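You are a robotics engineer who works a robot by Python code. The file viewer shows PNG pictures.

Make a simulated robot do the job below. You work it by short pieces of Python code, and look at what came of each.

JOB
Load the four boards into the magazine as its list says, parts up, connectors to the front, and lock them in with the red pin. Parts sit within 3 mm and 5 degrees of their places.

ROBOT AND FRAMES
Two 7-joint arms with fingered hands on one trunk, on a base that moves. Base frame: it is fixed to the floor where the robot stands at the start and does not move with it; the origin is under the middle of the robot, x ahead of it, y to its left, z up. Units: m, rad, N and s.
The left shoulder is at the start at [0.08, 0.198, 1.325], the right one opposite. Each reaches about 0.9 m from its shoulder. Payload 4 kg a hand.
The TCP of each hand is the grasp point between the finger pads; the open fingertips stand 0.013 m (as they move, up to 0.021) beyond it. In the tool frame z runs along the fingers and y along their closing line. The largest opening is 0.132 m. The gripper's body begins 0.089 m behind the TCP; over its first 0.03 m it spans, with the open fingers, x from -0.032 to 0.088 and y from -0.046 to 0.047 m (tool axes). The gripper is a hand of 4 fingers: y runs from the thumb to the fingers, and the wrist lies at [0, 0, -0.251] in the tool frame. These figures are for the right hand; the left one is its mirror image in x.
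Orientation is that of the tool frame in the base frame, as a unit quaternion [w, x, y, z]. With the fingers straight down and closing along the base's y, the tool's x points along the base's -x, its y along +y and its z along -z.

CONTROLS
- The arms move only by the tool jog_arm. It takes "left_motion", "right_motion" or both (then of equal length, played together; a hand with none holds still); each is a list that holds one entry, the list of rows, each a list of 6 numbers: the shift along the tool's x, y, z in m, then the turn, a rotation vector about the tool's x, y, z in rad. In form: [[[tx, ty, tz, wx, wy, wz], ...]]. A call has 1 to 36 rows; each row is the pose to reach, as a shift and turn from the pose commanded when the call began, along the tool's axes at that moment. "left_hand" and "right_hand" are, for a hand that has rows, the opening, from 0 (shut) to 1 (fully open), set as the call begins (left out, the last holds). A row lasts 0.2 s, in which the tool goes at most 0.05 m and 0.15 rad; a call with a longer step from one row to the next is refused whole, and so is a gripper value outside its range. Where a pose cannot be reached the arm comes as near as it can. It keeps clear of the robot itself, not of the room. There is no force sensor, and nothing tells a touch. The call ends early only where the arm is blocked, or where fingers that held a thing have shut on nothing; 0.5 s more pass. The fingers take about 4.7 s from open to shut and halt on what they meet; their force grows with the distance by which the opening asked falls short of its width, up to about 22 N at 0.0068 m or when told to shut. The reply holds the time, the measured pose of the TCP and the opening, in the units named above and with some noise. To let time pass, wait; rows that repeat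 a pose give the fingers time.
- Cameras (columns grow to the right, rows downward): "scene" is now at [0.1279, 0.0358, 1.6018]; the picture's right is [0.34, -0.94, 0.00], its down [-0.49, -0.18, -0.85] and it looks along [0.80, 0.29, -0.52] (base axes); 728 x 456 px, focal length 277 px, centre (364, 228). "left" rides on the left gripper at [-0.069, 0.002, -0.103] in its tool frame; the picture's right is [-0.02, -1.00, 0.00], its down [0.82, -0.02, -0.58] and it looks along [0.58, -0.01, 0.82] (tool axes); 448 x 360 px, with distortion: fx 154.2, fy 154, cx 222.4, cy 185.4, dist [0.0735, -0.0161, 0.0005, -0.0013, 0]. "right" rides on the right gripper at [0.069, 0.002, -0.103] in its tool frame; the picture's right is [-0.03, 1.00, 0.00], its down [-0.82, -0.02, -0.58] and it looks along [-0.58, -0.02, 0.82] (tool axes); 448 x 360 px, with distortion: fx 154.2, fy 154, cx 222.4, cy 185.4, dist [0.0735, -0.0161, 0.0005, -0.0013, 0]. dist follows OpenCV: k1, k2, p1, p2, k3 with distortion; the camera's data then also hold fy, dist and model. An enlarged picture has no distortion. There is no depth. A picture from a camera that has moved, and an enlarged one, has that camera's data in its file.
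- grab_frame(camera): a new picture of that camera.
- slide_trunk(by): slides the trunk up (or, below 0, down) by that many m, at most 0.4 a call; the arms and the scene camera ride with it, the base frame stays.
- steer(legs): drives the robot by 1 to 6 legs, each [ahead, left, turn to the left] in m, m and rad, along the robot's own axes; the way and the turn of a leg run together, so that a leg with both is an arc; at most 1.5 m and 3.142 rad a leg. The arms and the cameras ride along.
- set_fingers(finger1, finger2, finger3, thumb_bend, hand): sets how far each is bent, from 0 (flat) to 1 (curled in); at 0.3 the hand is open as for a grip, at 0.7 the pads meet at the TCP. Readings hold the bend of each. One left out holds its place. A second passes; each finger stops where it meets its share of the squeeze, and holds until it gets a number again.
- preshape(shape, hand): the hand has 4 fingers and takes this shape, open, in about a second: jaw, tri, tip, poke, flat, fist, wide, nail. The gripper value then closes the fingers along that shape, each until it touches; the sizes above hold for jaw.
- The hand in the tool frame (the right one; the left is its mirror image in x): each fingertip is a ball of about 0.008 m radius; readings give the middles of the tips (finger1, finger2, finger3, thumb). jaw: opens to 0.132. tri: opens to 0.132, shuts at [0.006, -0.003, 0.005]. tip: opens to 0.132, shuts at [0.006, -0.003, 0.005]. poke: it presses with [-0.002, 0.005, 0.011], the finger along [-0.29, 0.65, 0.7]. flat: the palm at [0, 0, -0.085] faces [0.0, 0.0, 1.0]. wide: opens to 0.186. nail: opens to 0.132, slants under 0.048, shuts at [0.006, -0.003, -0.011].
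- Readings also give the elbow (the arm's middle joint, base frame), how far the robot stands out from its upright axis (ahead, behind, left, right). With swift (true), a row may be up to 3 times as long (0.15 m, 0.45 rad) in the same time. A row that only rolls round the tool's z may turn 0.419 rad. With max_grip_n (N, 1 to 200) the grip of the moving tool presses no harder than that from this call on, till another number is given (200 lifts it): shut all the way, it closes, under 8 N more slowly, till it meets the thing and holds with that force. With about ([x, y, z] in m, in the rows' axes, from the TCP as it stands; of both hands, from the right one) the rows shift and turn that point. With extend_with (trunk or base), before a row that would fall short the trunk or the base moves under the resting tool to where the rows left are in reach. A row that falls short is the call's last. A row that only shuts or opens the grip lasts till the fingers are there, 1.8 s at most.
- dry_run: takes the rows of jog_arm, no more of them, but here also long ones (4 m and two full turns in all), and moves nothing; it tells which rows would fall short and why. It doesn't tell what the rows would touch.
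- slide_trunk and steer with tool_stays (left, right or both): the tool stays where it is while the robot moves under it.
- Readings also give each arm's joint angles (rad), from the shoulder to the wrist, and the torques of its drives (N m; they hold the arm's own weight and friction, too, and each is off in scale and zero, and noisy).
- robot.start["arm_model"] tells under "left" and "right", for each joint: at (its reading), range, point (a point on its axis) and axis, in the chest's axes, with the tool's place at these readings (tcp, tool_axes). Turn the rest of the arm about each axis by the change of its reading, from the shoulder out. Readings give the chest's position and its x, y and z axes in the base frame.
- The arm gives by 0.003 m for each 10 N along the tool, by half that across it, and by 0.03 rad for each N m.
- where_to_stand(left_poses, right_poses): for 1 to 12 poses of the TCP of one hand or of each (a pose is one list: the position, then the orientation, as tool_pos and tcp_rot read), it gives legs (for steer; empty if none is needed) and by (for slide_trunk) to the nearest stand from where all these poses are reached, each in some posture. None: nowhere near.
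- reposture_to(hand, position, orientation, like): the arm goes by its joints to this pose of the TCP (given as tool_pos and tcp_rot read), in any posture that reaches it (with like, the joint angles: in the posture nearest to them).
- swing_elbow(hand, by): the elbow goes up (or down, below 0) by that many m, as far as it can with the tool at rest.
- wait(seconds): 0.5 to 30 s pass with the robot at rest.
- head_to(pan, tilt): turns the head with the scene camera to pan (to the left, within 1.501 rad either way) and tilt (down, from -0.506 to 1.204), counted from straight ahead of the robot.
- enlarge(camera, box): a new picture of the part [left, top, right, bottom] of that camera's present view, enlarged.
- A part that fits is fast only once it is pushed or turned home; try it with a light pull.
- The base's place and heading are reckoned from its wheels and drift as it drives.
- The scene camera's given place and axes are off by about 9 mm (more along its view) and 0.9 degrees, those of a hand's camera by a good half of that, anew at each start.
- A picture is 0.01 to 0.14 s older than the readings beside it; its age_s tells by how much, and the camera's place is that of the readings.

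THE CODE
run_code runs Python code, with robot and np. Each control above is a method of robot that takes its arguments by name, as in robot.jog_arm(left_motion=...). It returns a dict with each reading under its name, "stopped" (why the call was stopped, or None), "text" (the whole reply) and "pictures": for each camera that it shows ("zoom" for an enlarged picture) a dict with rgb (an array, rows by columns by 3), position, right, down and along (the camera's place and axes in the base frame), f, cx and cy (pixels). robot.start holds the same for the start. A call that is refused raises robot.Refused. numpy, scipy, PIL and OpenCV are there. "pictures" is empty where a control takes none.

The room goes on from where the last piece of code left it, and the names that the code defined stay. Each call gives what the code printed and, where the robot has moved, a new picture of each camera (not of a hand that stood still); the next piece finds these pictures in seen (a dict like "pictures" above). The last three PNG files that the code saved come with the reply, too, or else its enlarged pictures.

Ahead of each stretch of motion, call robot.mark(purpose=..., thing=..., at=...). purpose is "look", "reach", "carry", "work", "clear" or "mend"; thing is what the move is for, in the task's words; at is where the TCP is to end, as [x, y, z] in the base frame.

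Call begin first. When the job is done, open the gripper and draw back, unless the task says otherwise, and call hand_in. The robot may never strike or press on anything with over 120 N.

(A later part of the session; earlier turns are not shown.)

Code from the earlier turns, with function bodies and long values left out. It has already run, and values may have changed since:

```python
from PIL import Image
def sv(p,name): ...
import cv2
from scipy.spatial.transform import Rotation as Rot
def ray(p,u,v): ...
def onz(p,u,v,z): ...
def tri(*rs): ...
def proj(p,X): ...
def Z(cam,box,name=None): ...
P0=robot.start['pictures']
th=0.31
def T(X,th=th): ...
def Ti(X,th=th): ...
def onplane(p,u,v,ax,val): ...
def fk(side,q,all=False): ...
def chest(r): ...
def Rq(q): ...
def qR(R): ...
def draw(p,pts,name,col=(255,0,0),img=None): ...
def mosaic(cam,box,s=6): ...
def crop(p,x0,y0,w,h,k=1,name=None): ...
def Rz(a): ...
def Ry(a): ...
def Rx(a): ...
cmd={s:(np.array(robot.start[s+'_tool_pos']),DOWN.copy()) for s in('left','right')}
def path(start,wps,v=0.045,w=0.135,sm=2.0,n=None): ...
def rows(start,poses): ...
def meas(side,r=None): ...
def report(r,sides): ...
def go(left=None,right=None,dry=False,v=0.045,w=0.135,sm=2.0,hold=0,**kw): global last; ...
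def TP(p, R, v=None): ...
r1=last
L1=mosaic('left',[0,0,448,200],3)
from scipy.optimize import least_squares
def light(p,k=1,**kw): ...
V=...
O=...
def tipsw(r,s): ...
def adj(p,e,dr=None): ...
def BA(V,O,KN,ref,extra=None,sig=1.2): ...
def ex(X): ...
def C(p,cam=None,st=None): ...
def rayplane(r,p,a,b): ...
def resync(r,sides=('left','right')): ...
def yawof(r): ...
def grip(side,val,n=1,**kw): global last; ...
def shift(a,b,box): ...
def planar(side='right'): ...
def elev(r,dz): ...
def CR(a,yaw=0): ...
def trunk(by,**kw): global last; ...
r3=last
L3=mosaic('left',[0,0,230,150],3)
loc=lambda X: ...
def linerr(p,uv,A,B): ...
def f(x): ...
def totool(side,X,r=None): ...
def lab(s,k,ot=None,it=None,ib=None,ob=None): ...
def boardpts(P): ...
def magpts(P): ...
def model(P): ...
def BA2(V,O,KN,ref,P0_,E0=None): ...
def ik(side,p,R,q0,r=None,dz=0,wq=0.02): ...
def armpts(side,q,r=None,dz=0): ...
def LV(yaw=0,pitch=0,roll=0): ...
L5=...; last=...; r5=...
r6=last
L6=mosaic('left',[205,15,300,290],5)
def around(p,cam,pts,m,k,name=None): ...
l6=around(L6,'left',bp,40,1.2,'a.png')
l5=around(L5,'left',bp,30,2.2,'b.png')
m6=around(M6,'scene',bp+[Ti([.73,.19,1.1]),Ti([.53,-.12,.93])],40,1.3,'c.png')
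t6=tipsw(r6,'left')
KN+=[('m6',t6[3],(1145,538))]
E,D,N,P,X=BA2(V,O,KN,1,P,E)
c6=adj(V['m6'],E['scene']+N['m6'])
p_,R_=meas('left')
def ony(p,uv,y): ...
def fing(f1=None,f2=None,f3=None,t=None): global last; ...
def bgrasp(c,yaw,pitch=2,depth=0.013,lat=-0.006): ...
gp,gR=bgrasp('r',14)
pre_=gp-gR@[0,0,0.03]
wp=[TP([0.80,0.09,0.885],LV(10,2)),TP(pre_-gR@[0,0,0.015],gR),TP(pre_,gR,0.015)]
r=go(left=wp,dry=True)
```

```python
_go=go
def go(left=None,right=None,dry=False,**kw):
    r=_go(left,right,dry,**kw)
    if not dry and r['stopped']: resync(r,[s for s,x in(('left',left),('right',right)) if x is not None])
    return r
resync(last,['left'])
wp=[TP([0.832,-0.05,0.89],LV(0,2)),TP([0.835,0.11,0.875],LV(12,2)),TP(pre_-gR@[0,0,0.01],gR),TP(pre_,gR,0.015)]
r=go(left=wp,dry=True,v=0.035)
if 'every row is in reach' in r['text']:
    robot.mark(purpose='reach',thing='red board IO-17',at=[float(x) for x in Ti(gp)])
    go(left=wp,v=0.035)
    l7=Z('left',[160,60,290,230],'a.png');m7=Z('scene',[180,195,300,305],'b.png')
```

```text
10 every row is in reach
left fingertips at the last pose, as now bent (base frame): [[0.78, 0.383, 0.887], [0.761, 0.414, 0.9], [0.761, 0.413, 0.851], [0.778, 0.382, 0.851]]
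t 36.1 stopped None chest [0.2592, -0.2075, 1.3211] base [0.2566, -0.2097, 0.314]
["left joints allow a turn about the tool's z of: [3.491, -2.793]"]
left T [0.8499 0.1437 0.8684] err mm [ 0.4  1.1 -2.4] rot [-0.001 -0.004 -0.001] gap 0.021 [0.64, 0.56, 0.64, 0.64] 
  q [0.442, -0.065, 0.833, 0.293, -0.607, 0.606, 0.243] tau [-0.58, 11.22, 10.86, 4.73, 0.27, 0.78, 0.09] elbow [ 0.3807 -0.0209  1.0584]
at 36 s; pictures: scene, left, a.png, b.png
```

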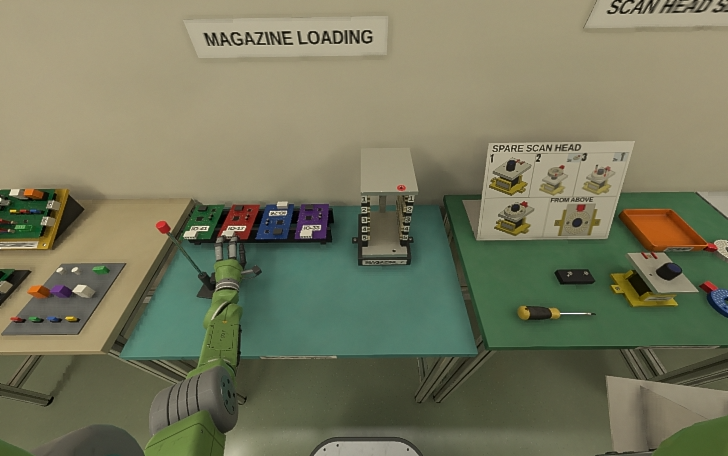

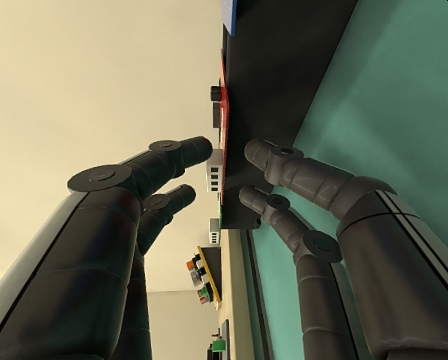

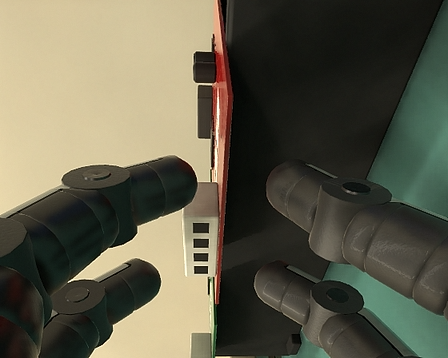

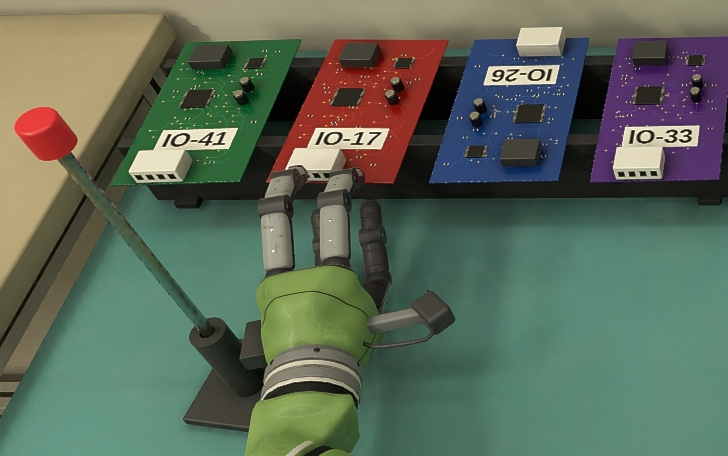

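```python
BP={k:np.array(v,float) for k,v in boardpts(P).items()}
BP.update({k+'u':BP[k]-[0,0,0.0016] for k in('FL','FR','BL','BR')})
def rest(c): return Ti([P[c+'_u'],P[c+'_v'],P['bz']]),Rz(th+P[c+'_y'])
def bw(b,names=None): return np.array([b[0]+b[1]@BP[n] for n in(names or ['FL','FR','BL','BR','c1','c2','c3','c4'])])
def shot(cam,pts,m=8,s=6,k=1,name=None,marks=True,rot=False):
    raw=robot.grab_frame(camera=cam)['pictures'][cam];uv=proj(C(raw,cam),np.array(pts));W,H=raw['rgb'].shape[1::-1]
    a=np.clip(uv.min(0)-m,0,[W,H]);b=np.clip(uv.max(0)+m,0,[W,H])
    M=mosaic(cam,[a[0],a[1],b[0],b[1]],s);p=around(M,cam,pts,m*s,k)
    if name:
        im=p['rgb'].copy()
        if marks:
            for u,v in proj(C(p,cam),np.array(pts)): cv2.circle(im,(int(round(u)),int(round(v))),6,(0,255,255),1,cv2.LINE_AA)
        Image.fromarray(im).save(name)
    return p
b=rest('r');pts=np.r_[bw(b),tipsw(last,'left')]
l7=shot('left',pts,12,6,1,'a.png');m7=shot('scene',pts,8,6,2,'b.png')
print([totool('left',x) for x in bw(b)[:4]])
```

```text
[array([0.0566, 0.0032, 0.0352]), array([-0.0405,  0.0023,  0.0111]), array([0.018 , 0.0081, 0.1904]), array([-0.0791,  0.0071,  0.1663])]
at 36 s; pictures: a.png, b.png
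```

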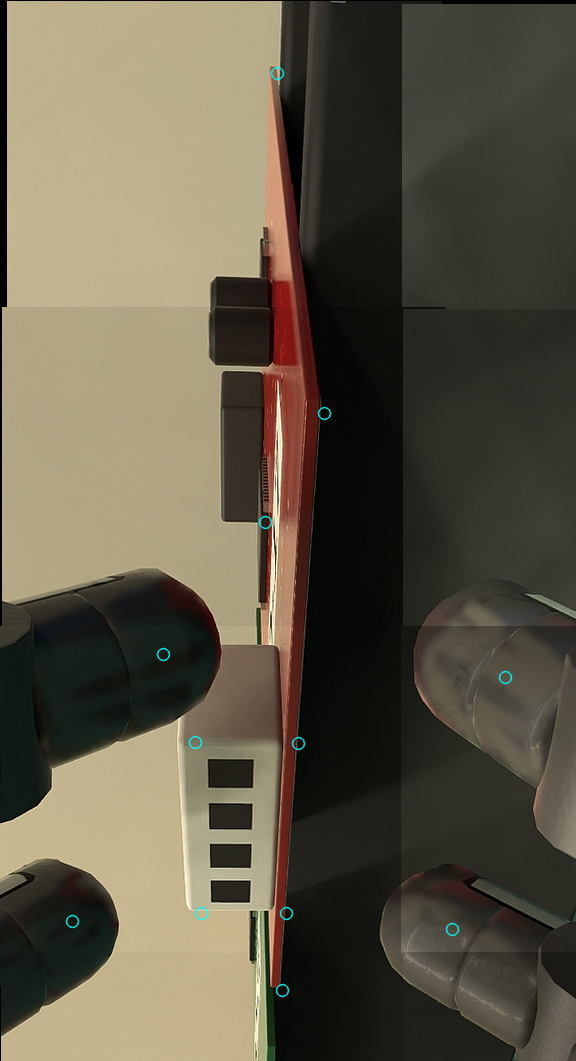

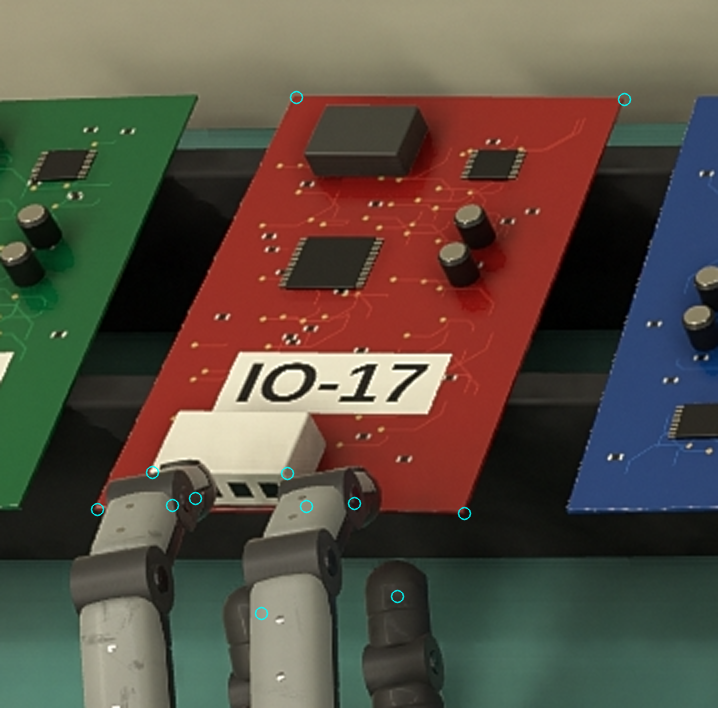

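```python
r7=last
def toolof(p,side):  # tool pose implied by a hand camera's given pose
    Rcam=np.stack([p['right'],p['down'],p['along']],1);R=Rcam@HC[side][1].T;U,_,Vt=np.linalg.svd(R);R=U@Vt
    return np.array(p['position'])-R@HC[side][0],R
acc=[]
for p,r in [(P0['left'],robot.start),(L1,r1),(L3,r3),(L5,r5),(L6,r6),(l7,r7)]:
    q,R=meas('left',r);acc.append(((np.array(p['position'])-q)@R,R.T@np.stack([p['right'],p['down'],p['along']],1)))
print(np.array([a[0] for a in acc]))
HC={'left':(np.mean([a[0] for a in acc],0),Rot.from_matrix([a[1] for a in acc]).mean().as_matrix())}
print([Rot.from_matrix(a[1]@HC['left'][1].T).as_rotvec().round(4) for a in acc])
def nomtips(p,bend):
    q,R=toolof(p,'left');return [q+R@[sx*.018,sy*(0.074-0.165*(b-0.3)),.005] for sx,sy,b in zip((-1,1,1,-1),(1,1,-1,-1),bend)]
V['l7']=light(l7,cam='left',st=1,sig=1.3)
O['l7']=dict(rFR=(307,400),rFL=(271,985),rBR=(270,67),rc1=(273,911),rc2=(284,738),rc3=(177,737),rc4=(186,910))
nt=nomtips(l7,[.645,.56,.645,.645])
KN=[k for k in KN if k[0]!='L1']+[('L1',x,uv) for x,uv in zip(nomtips(L1,[.3]*4),[(277,380),(327,508),(857,520),(916,398)])]+[('l7',x,uv) for x,uv in zip(nt,[(143,645),(57,921),(443,926),(490,655)])]*9
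E,D,N,P,X=BA2(V,O,KN,1,P,E)
print(E,D);print({k:round(float(x),4) for k,x in P.items()});print({k:(x*1e3).round(1).tolist() for k,x in N.items()})
c7=adj(V['l7'],E['left']);print(proj(c7,np.array(nt)))
q,R=toolof(l7,'left');print(T(q),[(x-q)@R for x in bw(rest('r'))[:4]])
```

```text
[[-0.0693  0.0022 -0.1029]
 [-0.0694  0.0022 -0.1032]
 [-0.069   0.0018 -0.1041]
 [-0.0695  0.0012 -0.1027]
 [-0.0682  0.0014 -0.1043]
 [-0.0688  0.0042 -0.1043]]
[array([-0.    ,  0.0007,  0.0005]), array([-0.0001,  0.0011,  0.0013]), array([-0.0006, -0.0017, -0.0001]), array([ 0.    ,  0.0007, -0.0009]), array([0.0001, 0.0009, 0.0002]), array([ 0.0005, -0.0017, -0.0009])]
M0 rms 0.6 {}
M1 rms 0.5 {}
R1 rms 0.65 {}
R0 rms 0.47 {}
L1 rms 0.58 {}
L0 rms 0.21 {}
m4c rms 1.36 {}
R2 rms 0.81 {'L4ob': [-0.8, 2.8]}
R3 rms 0.68 {}
m4b rms 2.3 {'rc1': [6.5, 2.0], 'rc3': [-9.8, -0.1], 'uc3': [-6.7, -0.1], 'bc5': [-5.8, -0.9]}
l6 rms 1.34 {}
l5 rms 2.12 {'gFR': [-1.6, -10.1], 'uc4': [-3.9, 0.2]}
m6 rms 0.62 {}
l7 rms 0.95 {}
{'scene': array([ 0.0064, -0.0013,  0.0126,  0.0036, -0.0097,  0.0048]), 'left': array([-0.0039,  0.0012,  0.0208,  0.0006,  0.0057,  0.0006]), 'right': array([-0.0022,  0.0026,  0.0018, -0.0001, -0.0005, -0.0097])} {0: array([-0.0054,  0.0028,  0.0055])}
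{'u0': 0.8489, 'v0': -0.3353, 'z1': 1.0638, 'yaw': 0.0125, 'pit': 0.0403, 'wo': 0.07, 'lo': 0.0695, 'li': 0.0546, 'lh': 0.0121, 'lz': -0.0006, 'ov': 0.0302, 'zr': 0.0505, 'rt': 0.0111, 'rd': 0.1589, 'zf': -0.2077, 'ha': -0.0165, 'hb': -0.0302, 'wi': 0.054, 'sa': 0.1521, 'sw': 0.0112, 'ri': 0.0457, 'gh': 0.0048, 'gt': 0.0046, 'ca': 0.0099, 'cw': 0.0508, 'bz': 0.8709, 'cl': 0.0303, 'cr': -0.0062, 'cf': 0.0015, 'cd': 0.0225, 'chh': 0.0139, 'g_u': 0.8701, 'g_v': 0.2786, 'g_y': 0.0337, 'r_u': 0.8707, 'r_v': 0.157, 'r_y': -0.0145, 'b_u': 0.8714, 'b_v': 0.029, 'b_y': 0.0193, 'u_u': 0.872, 'u_v': -0.0967, 'u_y': 0.022}
{'L0': [-0.1, -0.0, -0.1, 0.1, -0.1, -0.0], 'L1': [0.0, -0.2, 0.1, 0.2, -0.1, 0.3], 'M0': [0.0, -0.2, -0.1, 1.1, 0.5, 0.2], 'M1': [-0.1, 0.2, 0.1, -0.2, -0.3, 0.0], 'M4': [0.0, -0.1, 0.2, -0.3, -0.2, 0.1], 'R0': [0.1, 0.2, -0.5, -0.2, 0.7, -0.3], 'R1': [-0.9, 0.1, 0.1, 0.3, -0.6, -0.2], 'R2': [0.3, -0.1, 1.2, -0.6, 0.6, 0.2], 'R3': [0.1, 0.1, -0.5, 0.2, -0.8, 0.2], 'l5': [-0.7, -0.1, -0.6, 0.2, 0.2, 0.3], 'l6': [-0.2, -0.1, -0.1, -0.2, -0.6, 0.1], 'l7': [1.4, 0.2, 0.3, -0.1, 0.8, -0.7], 'm6': [0.1, 0.1, -0.1, -0.4, -0.0, -0.3]}
[[154.3742 649.4271]
 [ 55.9024 920.2473]
 [439.5601 927.5866]
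 [483.5079 657.6756]]
[0.8494 0.1436 0.8703] [array([0.0567, 0.0019, 0.0356]), array([-0.0404,  0.0008,  0.0118]), array([0.0185, 0.0067, 0.1909]), array([-0.0786,  0.0057,  0.167 ])]
at 36 s; pictures: none, as the robot has not moved
```

```python
BP={k:np.array(v,float) for k,v in boardpts(P).items()}
BP.update({k+'u':BP[k]-[0,0,0.0016] for k in('FL','FR','BL','BR')})
go(left=[TP(gp+[0.0005,0,0.002],gR)],v=0.015)
a1=Z('left',[175,85,275,225])
fing(.745,.66,.745,.745)
a2=Z('left',[175,85,275,225])
Image.fromarray(np.hstack([a1['rgb'],a2['rgb']])).resize((1792,716)).save('a.png')
```

```text
t 37.5 stopped None chest [0.2594, -0.207, 1.3184] base [0.2566, -0.2097, 0.314]
["left joints allow a turn about the tool's z of: [3.491, -2.793]"]
left T [0.8786 0.1492 0.8694] err mm [-0.7 -0.2 -2.4] rot [-0.001 -0.004 -0.001] gap 0.021 [0.64, 0.56, 0.64, 0.64] 
  q [0.424, 0.099, 0.698, 0.257, -0.569, 0.604, 0.208] tau [-1.11, 13.74, 11.27, 4.75, 0.38, 0.72, 0.08] elbow [ 0.4082 -0.0085  1.0618]
t 38.8 stopped None chest [0.2594, -0.207, 1.3184] base [0.2566, -0.2097, 0.314]
left T [0.8787 0.1492 0.8698] err mm [-0.6 -0.3 -2. ] rot [-0.002 -0.005  0.001] gap 0.0 [0.69, 0.6, 0.73, 0.73] 
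  q [0.424, 0.101, 0.696, 0.258, -0.567, 0.606, 0.206] tau [-0.89, 13.55, 10.39, 4.88, 0.35, 0.78, 0.04] elbow [ 0.4082 -0.0085  1.0618]
  tips [[-0.0185, 0.0115, 0.0037], [0.018, 0.0238, 0.0072], [0.0184, -0.0024, 0.0026], [-0.0193, -0.001, 0.0029]]
at 39 s; pictures: scene, left, a.png
```

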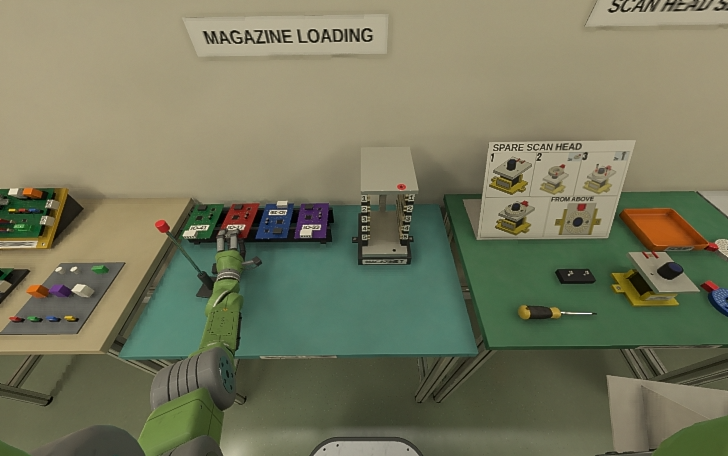

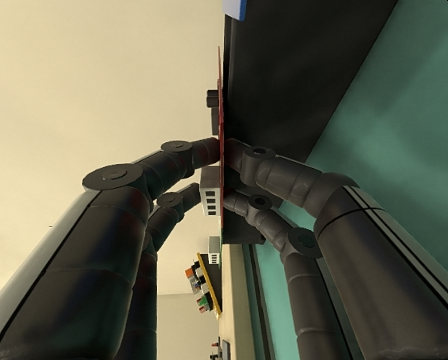

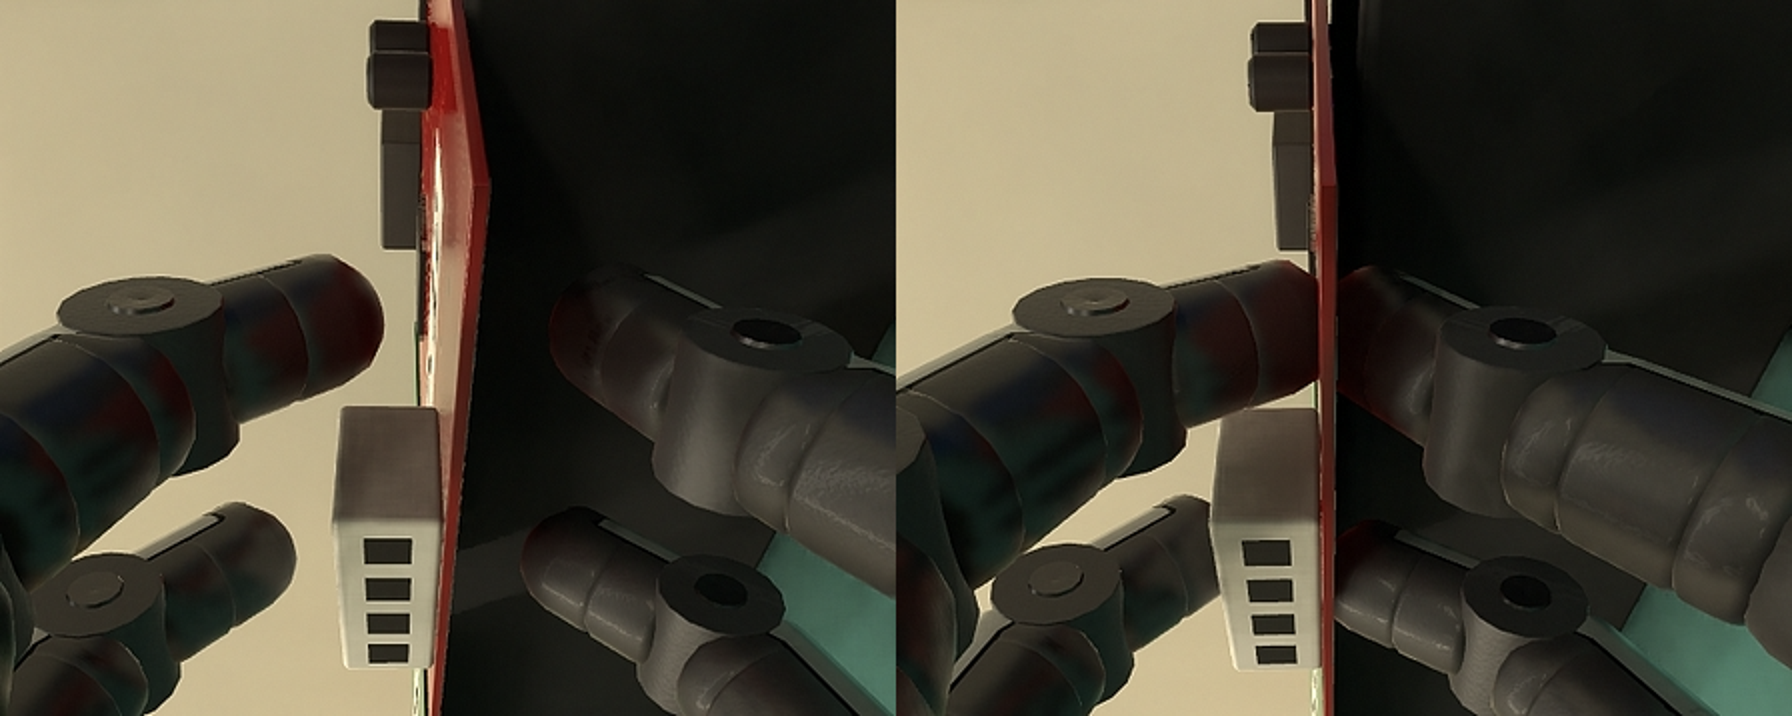

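```python
robot.mark(purpose='carry',thing='red board IO-17 to slot 1',at=[float(x) for x in Ti([0.82,-0.342,1.06])])
wp=[TP(gp-gR@[0,0,0.012]+[0,-0.003,0.04],gR),TP([0.845,0.09,0.94],gR)]
go(left=wp,v=0.03)
def inhand0(): 
    q,R=TP(gp,gR);b=rest('r');return (R.T@(b[0]-q)+[0,0.004,0],R.T@b[1])
def held(h,pose=None): q,R=pose or cmd['left'];return q+R@h[0],R@h[1]
H=inhand0();pts=bw(held(H))
l8=shot('left',pts,18,6,1,'a.png');m8=shot('scene',pts,10,6,2,'b.png');print(last['left_fingertips'])
```

```text
t 40.4 stopped None chest [0.2592, -0.2073, 1.3184] base [0.2566, -0.2097, 0.314]
["left joints allow a turn about the tool's z of: [4.887, -2.967]"]
left T [0.8448 0.0897 0.9374] err mm [-0.2 -0.3 -2.6] rot [-0.005 -0.001 -0.003] gap 0.0 [0.68, 0.59, 0.74, 0.75] 
  q [0.312, -0.414, 1.183, 0.506, -0.415, 0.316, 0.248] tau [-0.79, 8.98, 12.08, 5.86, 0.08, 0.96, 0.09] elbow [ 0.3286 -0.0511  1.0723]
[[-0.0182, 0.0126, 0.0052], [0.0175, 0.0247, 0.0086], [0.0183, -0.0003, 0.0004], [-0.0192, 0.0004, 0.0013]]
at 40 s; pictures: scene, left, a.png, b.png
```

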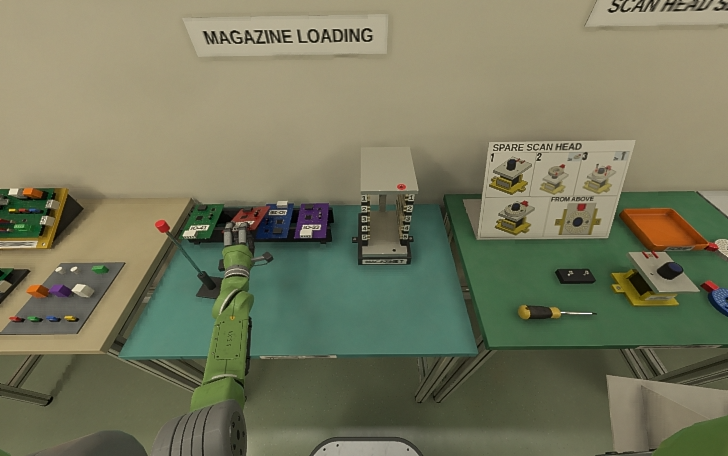

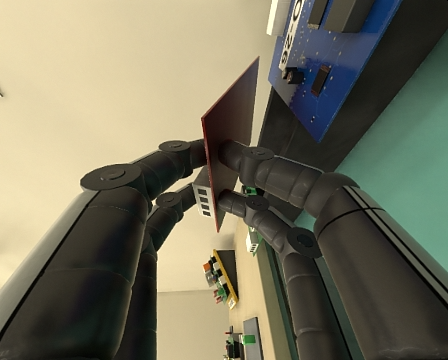

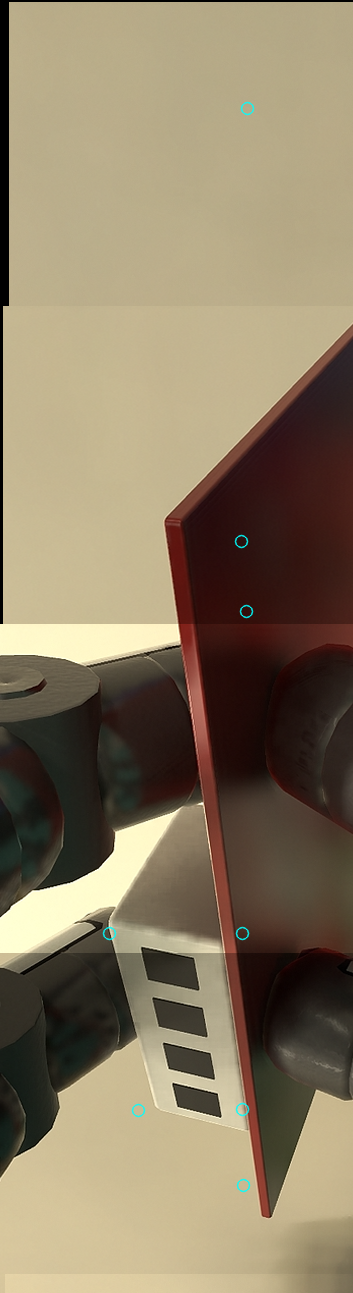

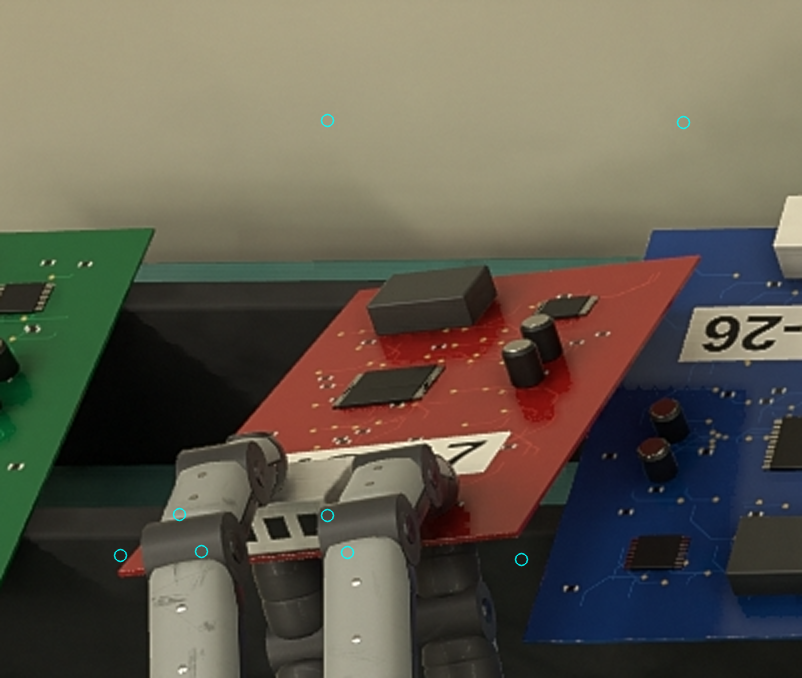

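```python
def fitboard(b0,obs,lines=()):
    # obs: list of (picture, cam, {name:(u,v)}, sigma px)
    cs=[(C(p,c),o,s) for p,c,o,s in obs]
    def mk(x): return b0[0]+x[:3],Rot.from_rotvec(x[3:6]).as_matrix()@b0[1]
    def f(x):
        b=mk(x);out=[]
        for i,(p,o,s) in enumerate(cs):
            out.append(((proj(p,bw(b,list(o))+(x[6:9] if i else 0))-np.array(list(o.values())))/s).ravel())
        return np.r_[np.concatenate(out),x[6:9]/0.001]
    s=least_squares(f,np.zeros(9),x_scale=0.01);b=mk(s.x)
    print('res',s.fun.round(1));print('board T',T(b[0]),'ypr deg',Rot.from_matrix(Rz(-th)@b[1]).as_euler('ZYX',degrees=True).round(2),'corners',[T(x) for x in bw(b)[:4]])
    return b
def rel(b,pose): return pose[1].T@(b[0]-pose[0]),pose[1].T@b[1]
b=fitboard(held(H),[(l8,'left',dict(FR=(164,519),FL=(261,1216),FRu=(183,523),c3=(109,926),c4=(155,1108),c1=(248,1131)),1.5),(m8,'scene',dict(FL=(119,573),FR=(520,532),BR=(700,255),BL=(361,290)),2)])
H=rel(b,toolof(l8,'left'));print(H[0],Rot.from_matrix(H[1]@inhand0()[1].T).as_rotvec(degrees=True))
print('tips in board',[b[1].T@(t-b[0]) for t in tipsw(last,'left')])
```

```text
res [-0.8  1.6 -1.   0.5  0.8  0.2 -2.4 -5.9  0.2  1.3  3.4  1.9  0.8 -0.  -0.8  1.3  0.4 -0.1 -0.4 -0.6  1.   0.3  1. ]
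board T [0.8349 0.0967 0.9466] ypr deg [ 1.49 18.77 -4.79] corners [array([0.8323, 0.1464, 0.9426]), array([0.8375, 0.0469, 0.9505]), array([0.9837, 0.1504, 0.8911]), array([0.989 , 0.0508, 0.8991])]
[ 0.0083  0.0105 -0.0084] [19.4329  3.2318 -0.4401]
tips in board [array([ 0.0168, -0.0246,  0.0072]), array([0.0098, 0.0102, 0.0202]), array([ 0.0092,  0.0113, -0.0061]), array([ 0.0169, -0.0254, -0.0056])]
at 40 s; pictures: none, as the robot has not moved
```

```python
def slotpose(k,a,db=0,dz=0,pitch=0):
    R=Rz(th+P['yaw']);o=Ti([P['u0'],P['v0'],P['z1']-(k-1)*P['pit']+0.0008+dz])
    return o+R@[a,db,0],R@Ry(np.radians(pitch))
def toolfor(b,H,v=None):
    R=b[1]@H[1].T;return (b[0]-R@H[0],R)+((v,) if v else ())
def BT(p,yaw=0,pitch=0): return Ti(p),Rz(th+np.radians(yaw))@Ry(np.radians(pitch))
wp=[toolfor(BT([0.835,0.03,0.965],0,10),H),toolfor(BT([0.82,-0.10,0.985],0,2),H),toolfor(BT([0.665,-0.19,1.05]),H),toolfor(slotpose(1,-0.185,0.03),H),toolfor(slotpose(1,-0.178),H,0.02)]
print([T(w[0]) for w in wp])
r=go(left=wp,dry=True,v=0.04,w=0.08,sm=3)
if 'every row is in reach' in r['text']:
    go(left=wp,v=0.04,w=0.08,sm=3)
    mp=[X[n] for n in('L1b','L1c','R1b','R1c')]
    pts=np.r_[bw(held(H)),mp]
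    l9=shot('left',pts,18,6,1,'a.png');m9=shot('scene',pts,10,6,1.6,'b.png');print(last['left_fingertips'])
```

```text
[array([0.846 , 0.0241, 0.9553]), array([ 0.8323, -0.1059,  0.9769]), array([ 0.6775, -0.1959,  1.0423]), array([ 0.6761, -0.3134,  1.057 ]), array([ 0.6835, -0.3433,  1.057 ])]
18 every row is in reach
left fingertips at the last pose, as now bent (base frame): [[0.766, -0.133, 1.07], [0.747, -0.102, 1.084], [0.747, -0.102, 1.057], [0.767, -0.133, 1.058]]
t 44.2 stopped None chest [0.2569, -0.2086, 1.3174] base [0.2566, -0.2097, 0.314]
["left joints allow a turn about the tool's z of: [1.396, -4.887]"]
left T [ 0.6846 -0.343   1.0564] err mm [ 1.1  0.3 -0.6] rot [-0.004 -0.004  0.   ] gap 0.0 [0.68, 0.59, 0.74, 0.75] 
  q [-1.031, -0.443, 1.197, 0.646, 0.742, 1.548, -1.758] tau [-0.84, 8.09, 11.63, 5.56, -1.24, -0.32, 0.08] elbow [ 0.2965 -0.1337  1.0681]
[[-0.0182, 0.0126, 0.0052], [0.0175, 0.0247, 0.0086], [0.0177, -0.0002, -0.0013], [-0.0191, -0.0005, 0.0008]]
at 44 s; pictures: scene, left, a.png, b.png
```

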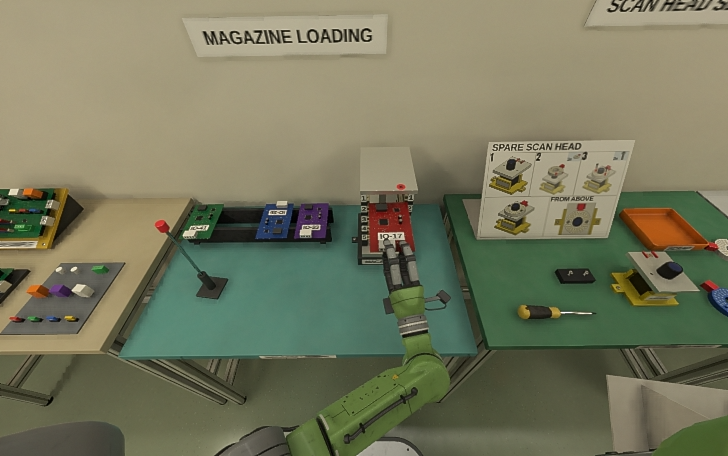

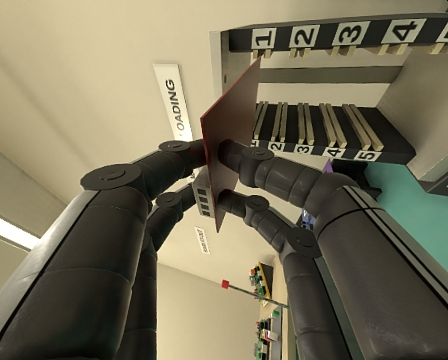

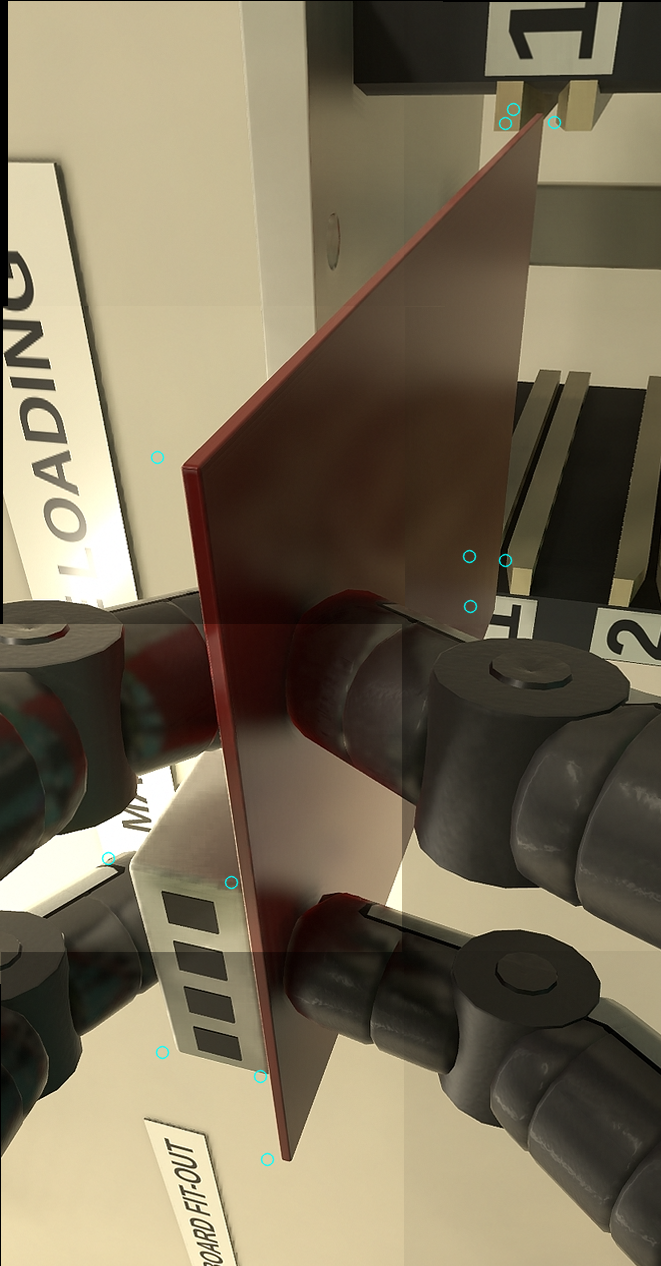

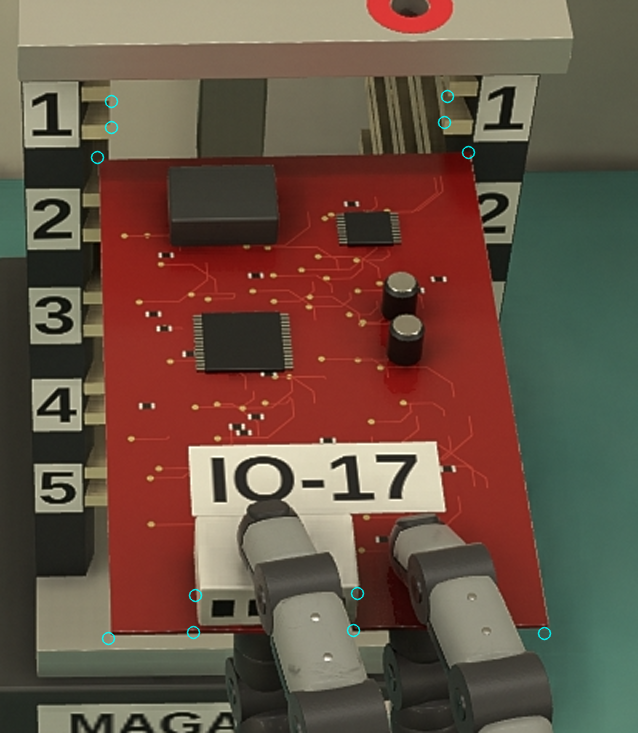

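```python
mp=[X[n] for n in('L1ot','R1ot','L5ob','R4ob','L1b','L1c','R1b','R1c')]
l9=shot('left',np.r_[bw(held(H)),mp],12,6,1,'a.png',marks=False);print(l9['rgb'].shape)
print(T(toolof(l9,'left')[0]),T(cmd['left'][0]))
```

```text
(1404, 1521, 3)
[ 0.6845 -0.3423  1.0553] [ 0.6835 -0.3433  1.057 ]
at 44 s; pictures: a.png
```

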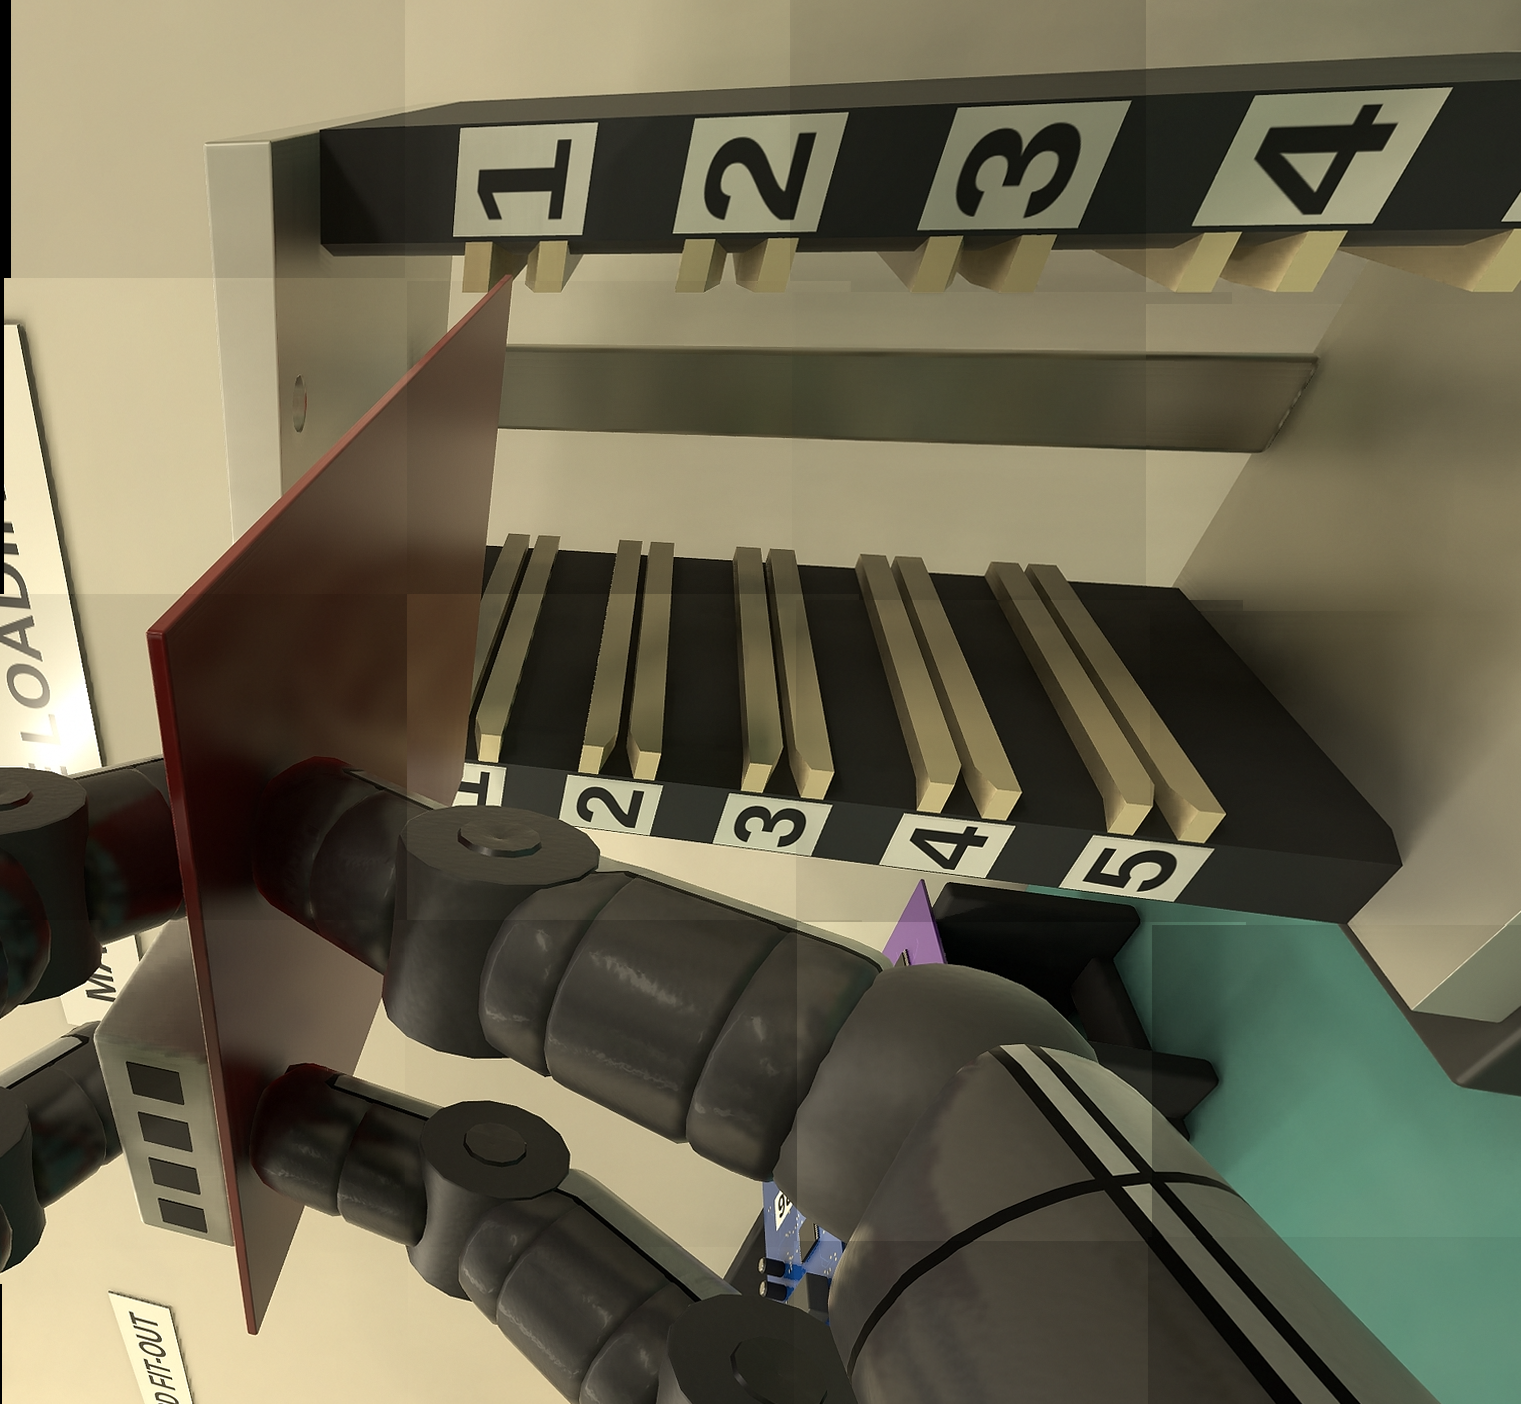

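```python
V['l9']=light(l9,cam='left',st=1,sig=1.3);V['m9']=light(m9,cam='scene',st=1,sig=1.6)
O['l9']={**lab('R',1,(460,127),(453,237),(582,234),(598,122)),**lab('R',2,(694,118),(673,234),(818,231),(849,112)),**lab('R',3,(959,108),(918,229),(1079,227),(1131,101)),**lab('R',4,(1258,96),(1192,226),(1374,223),(1452,88)),
**lab('L',1,None,None,(506,768)),**lab('L',2,(559,821),(569,775),(660,785),(652,835)),**lab('L',3,(714,841),(729,793),(833,806),(814,856)),**lab('L',4,(879,863),(907,814),(1015,826),(987,878)),**lab('L',5,(1058,886),(1097,836),(1214,850),(1173,902)),
**dict(R1a=(463,292),R1b=(487,292),R1c=(537,292),R1d=(562,292),R2a=(676,293),R2b=(703,293),R2c=(758,293),R2d=(786,293),L2a=(584,745),L2b=(604,747),L2c=(640,751),L2d=(660,753),L1c=(481,734),L1d=(499,736),roofFR=(205,143),roofuR=(271,142),wLo=(1343,924),wLi=(1402,866),chL=(1392,830),flFL=(1412,1011),stopL=(1264,453),stopR=(1318,355),uBR=(922,880))}
O['m9']={**lab('L',1,None,None,(79,142),(25,143)),**lab('L',2,(26,189),(79,188),(80,250),(28,251)),**lab('L',3,(29,287),(80,286),(81,342),(31,343)),**lab('L',4,(33,378),(82,377),(82,429),(34,430)),**lab('L',5,(35,463),(83,462),(84,511),(36,512)),**lab('R',1,None,None,(475,137),(531,136)),**dict(roofFL=(18,47),roofFR=(573,38),roofuL=(20,80),roofuR=(570,71),wLo=(37,576),wLi=(86,576),flFL=(36,650))}
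E,D,N,P,X=BA2(V,O,KN,1,P,E)
print(E,D);print({k:round(float(x),4) for k,x in P.items()});print({k:(x*1e3).round(1).tolist() for k,x in N.items()})
_C=C
def C(p,cam=None,st=None): return adj(p,E[cam or p['cam']]+p.get('N',0),D.get(p.get('st',st)))
l9['N']=N['l9'];m9['N']=N['m9']
def inslot(b,k):
    s=slotpose(k,0);c=(bw(b)[:4]-s[0])@s[1];print('corners vs slot mm (in,left,up) FL,FR,BL,BR',(c*1e3).round(1).tolist(),'ypr',Rot.from_matrix(s[1].T@b[1]).as_euler('ZYX',degrees=True).round(2))
b=fitboard(held(H),[(l9,'left',dict(FR=(148,632),FRu=(166,635),FL=(248,1333),BR=(507,274),BRu=(513,277),BLu=(457,797)),1.5),(m9,'scene',dict(BL=(99,159),BR=(471,152),FL=(111,631),FR=(549,626)),1.5)])
inslot(b,1)
```

```text
M0 rms 0.63 {'pb': [-0.2, 2.5]}
M1 rms 0.49 {}
R1 rms 0.66 {}
R0 rms 0.47 {}
L1 rms 0.7 {}
L0 rms 0.18 {}
m4c rms 1.32 {}
R2 rms 1.18 {'L4ob': [-1.0, 3.2], 'L2b': [2.9, 0.3]}
R3 rms 0.68 {}
m4b rms 2.28 {'rc1': [6.3, 2.0], 'rc3': [-9.9, -0.3], 'uc3': [-6.5, -0.2], 'bc5': [-5.8, -0.9]}
l6 rms 1.36 {}
l5 rms 2.15 {'gFR': [-1.5, -10.4], 'uc4': [-3.8, 0.3]}
m6 rms 0.68 {}
l7 rms 0.93 {}
l9 rms 1.22 {'L2ib': [3.5, 0.2], 'stopR': [2.4, 3.9]}
m9 rms 1.22 {}
{'scene': array([ 0.0059,  0.001 ,  0.0138,  0.0055, -0.0097,  0.0049]), 'left': array([-0.004 ,  0.0012,  0.0207,  0.0007,  0.0059,  0.0002]), 'right': array([-0.002 ,  0.0026,  0.0028,  0.0001, -0.0014, -0.0104])} {0: array([-0.0055,  0.0028,  0.0057])}
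{'u0': 0.849, 'v0': -0.3348, 'z1': 1.0624, 'yaw': 0.013, 'pit': 0.0402, 'wo': 0.07, 'lo': 0.0696, 'li': 0.0547, 'lh': 0.012, 'lz': -0.0001, 'ov': 0.03, 'zr': 0.0505, 'rt': 0.0117, 'rd': 0.1598, 'zf': -0.207, 'ha': -0.0162, 'hb': -0.0302, 'wi': 0.0538, 'sa': 0.1535, 'sw': 0.0115, 'ri': 0.046, 'gh': 0.0047, 'gt': 0.0048, 'ca': 0.01, 'cw': 0.0507, 'bz': 0.8709, 'cl': 0.0303, 'cr': -0.0063, 'cf': 0.0015, 'cd': 0.0225, 'chh': 0.0139, 'g_u': 0.8698, 'g_v': 0.2784, 'g_y': 0.0344, 'r_u': 0.8705, 'r_v': 0.1569, 'r_y': -0.0142, 'b_u': 0.8713, 'b_v': 0.0291, 'b_y': 0.0198, 'u_u': 0.8718, 'u_v': -0.0965, 'u_y': 0.0223}
{'L0': [-0.1, -0.0, -0.1, 0.0, -0.1, -0.0], 'L1': [0.1, -0.3, 0.1, 0.2, -0.1, 0.4], 'M0': [0.1, -0.2, -0.1, 0.8, 0.9, 0.1], 'M1': [-0.1, 0.1, 0.1, -0.0, -0.4, -0.1], 'M4': [-0.0, 0.0, -0.1, -0.0, -0.2, -0.2], 'R0': [0.3, 0.2, -0.5, -0.2, 1.0, -0.2], 'R1': [-0.9, 0.2, 0.0, 0.2, -0.5, -0.4], 'R2': [-0.0, -0.1, 1.4, -0.8, 0.1, 0.4], 'R3': [0.3, 0.0, -0.3, 0.5, -0.7, 0.0], 'l5': [-0.6, 0.2, -0.5, -0.0, 0.0, 0.5], 'l6': [-0.1, 0.1, 0.1, -0.4, -0.7, 0.3], 'l7': [1.5, 0.4, 0.3, -0.2, 0.8, -0.6], 'l9': [-1.0, -0.8, -0.3, 0.5, 0.0, -0.7], 'm6': [0.1, 0.0, -0.2, -0.2, -0.1, -0.3], 'm9': [-0.1, 0.1, 0.3, -0.5, -0.2, 0.5]}
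res [ -0.9   0.2   1.4  -0.4  -2.1   3.   -1.5   3.4   0.5   1.4   2.9 -11.2  -0.4  -0.1  -0.9   0.1   0.8   0.8   0.3  -0.8   0.2   0.    0.3]
board T [ 0.6712 -0.3378  1.0641] ypr deg [ 0.9   0.9  -0.14] corners [array([ 0.6704, -0.2878,  1.0639]), array([ 0.672 , -0.3878,  1.0642]), array([ 0.8304, -0.2853,  1.0614]), array([ 0.8319, -0.3853,  1.0617])]
corners vs slot mm (in,left,up) FL,FR,BL,BR [[-178.0, 49.3, 0.7], [-177.7, -50.7, 1.0], [-18.0, 49.7, -1.8], [-17.7, -50.3, -1.6]] ypr [ 0.16  0.9  -0.14]
at 44 s; pictures: none, as the robot has not moved
```

```python
Hc=rel(b,cmd['left'])   # board relative to the commanded tool pose
wp=[toolfor(slotpose(1,-0.165,pitch=0.2,dz=0.0005),Hc,0.008),toolfor(slotpose(1,-0.135,pitch=0.3,dz=0.0003),Hc,0.008),toolfor(slotpose(1,-0.02,pitch=0.3),Hc,0.016)]
r=go(left=wp,dry=True)
if 'every row is in reach' in r['text']:
    robot.mark(purpose='carry',thing='red board IO-17 into slot 1',at=[float(x) for x in toolfor(slotpose(1,-0.007),Hc)[0]])
    go(left=wp);print(last['left_fingertips'])
    pts=bw(held(Hc))
    l10=shot('left',np.r_[pts,[X['roofuL'],X['L2ob']]],15,4,1,'a.png');m10=shot('scene',np.r_[pts[:2],[X['roofFL'],X['R3ob']]],10,6,2,'b.png')
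```

```text
15 every row is in reach
left fingertips at the last pose, as now bent (base frame): [[0.915, -0.082, 1.07], [0.896, -0.051, 1.083], [0.895, -0.052, 1.057], [0.915, -0.083, 1.057]]
t 47.7 stopped None chest [0.2597, -0.2095, 1.3204] base [0.2566, -0.2097, 0.314]
["left joints allow a turn about the tool's z of: [1.571, -4.538]"]
left T [ 0.8419 -0.3401  1.0555] err mm [ 0.5  0.4 -0.7] rot [-0.006 -0.     0.   ] gap 0.0 [0.68, 0.59, 0.75, 0.75] 
  q [-0.731, 0.099, 0.867, 0.361, 0.7, 1.255, -1.442] tau [-0.49, 14.82, 13.09, 5.92, -1.14, 0.09, 0.04] elbow [ 0.3921 -0.1961  1.0878]
[[-0.0182, 0.0126, 0.0052], [0.0175, 0.0247, 0.0086], [0.0177, -0.0002, -0.0013], [-0.0191, -0.0005, 0.0008]]
at 48 s; pictures: scene, left, a.png, b.png
```

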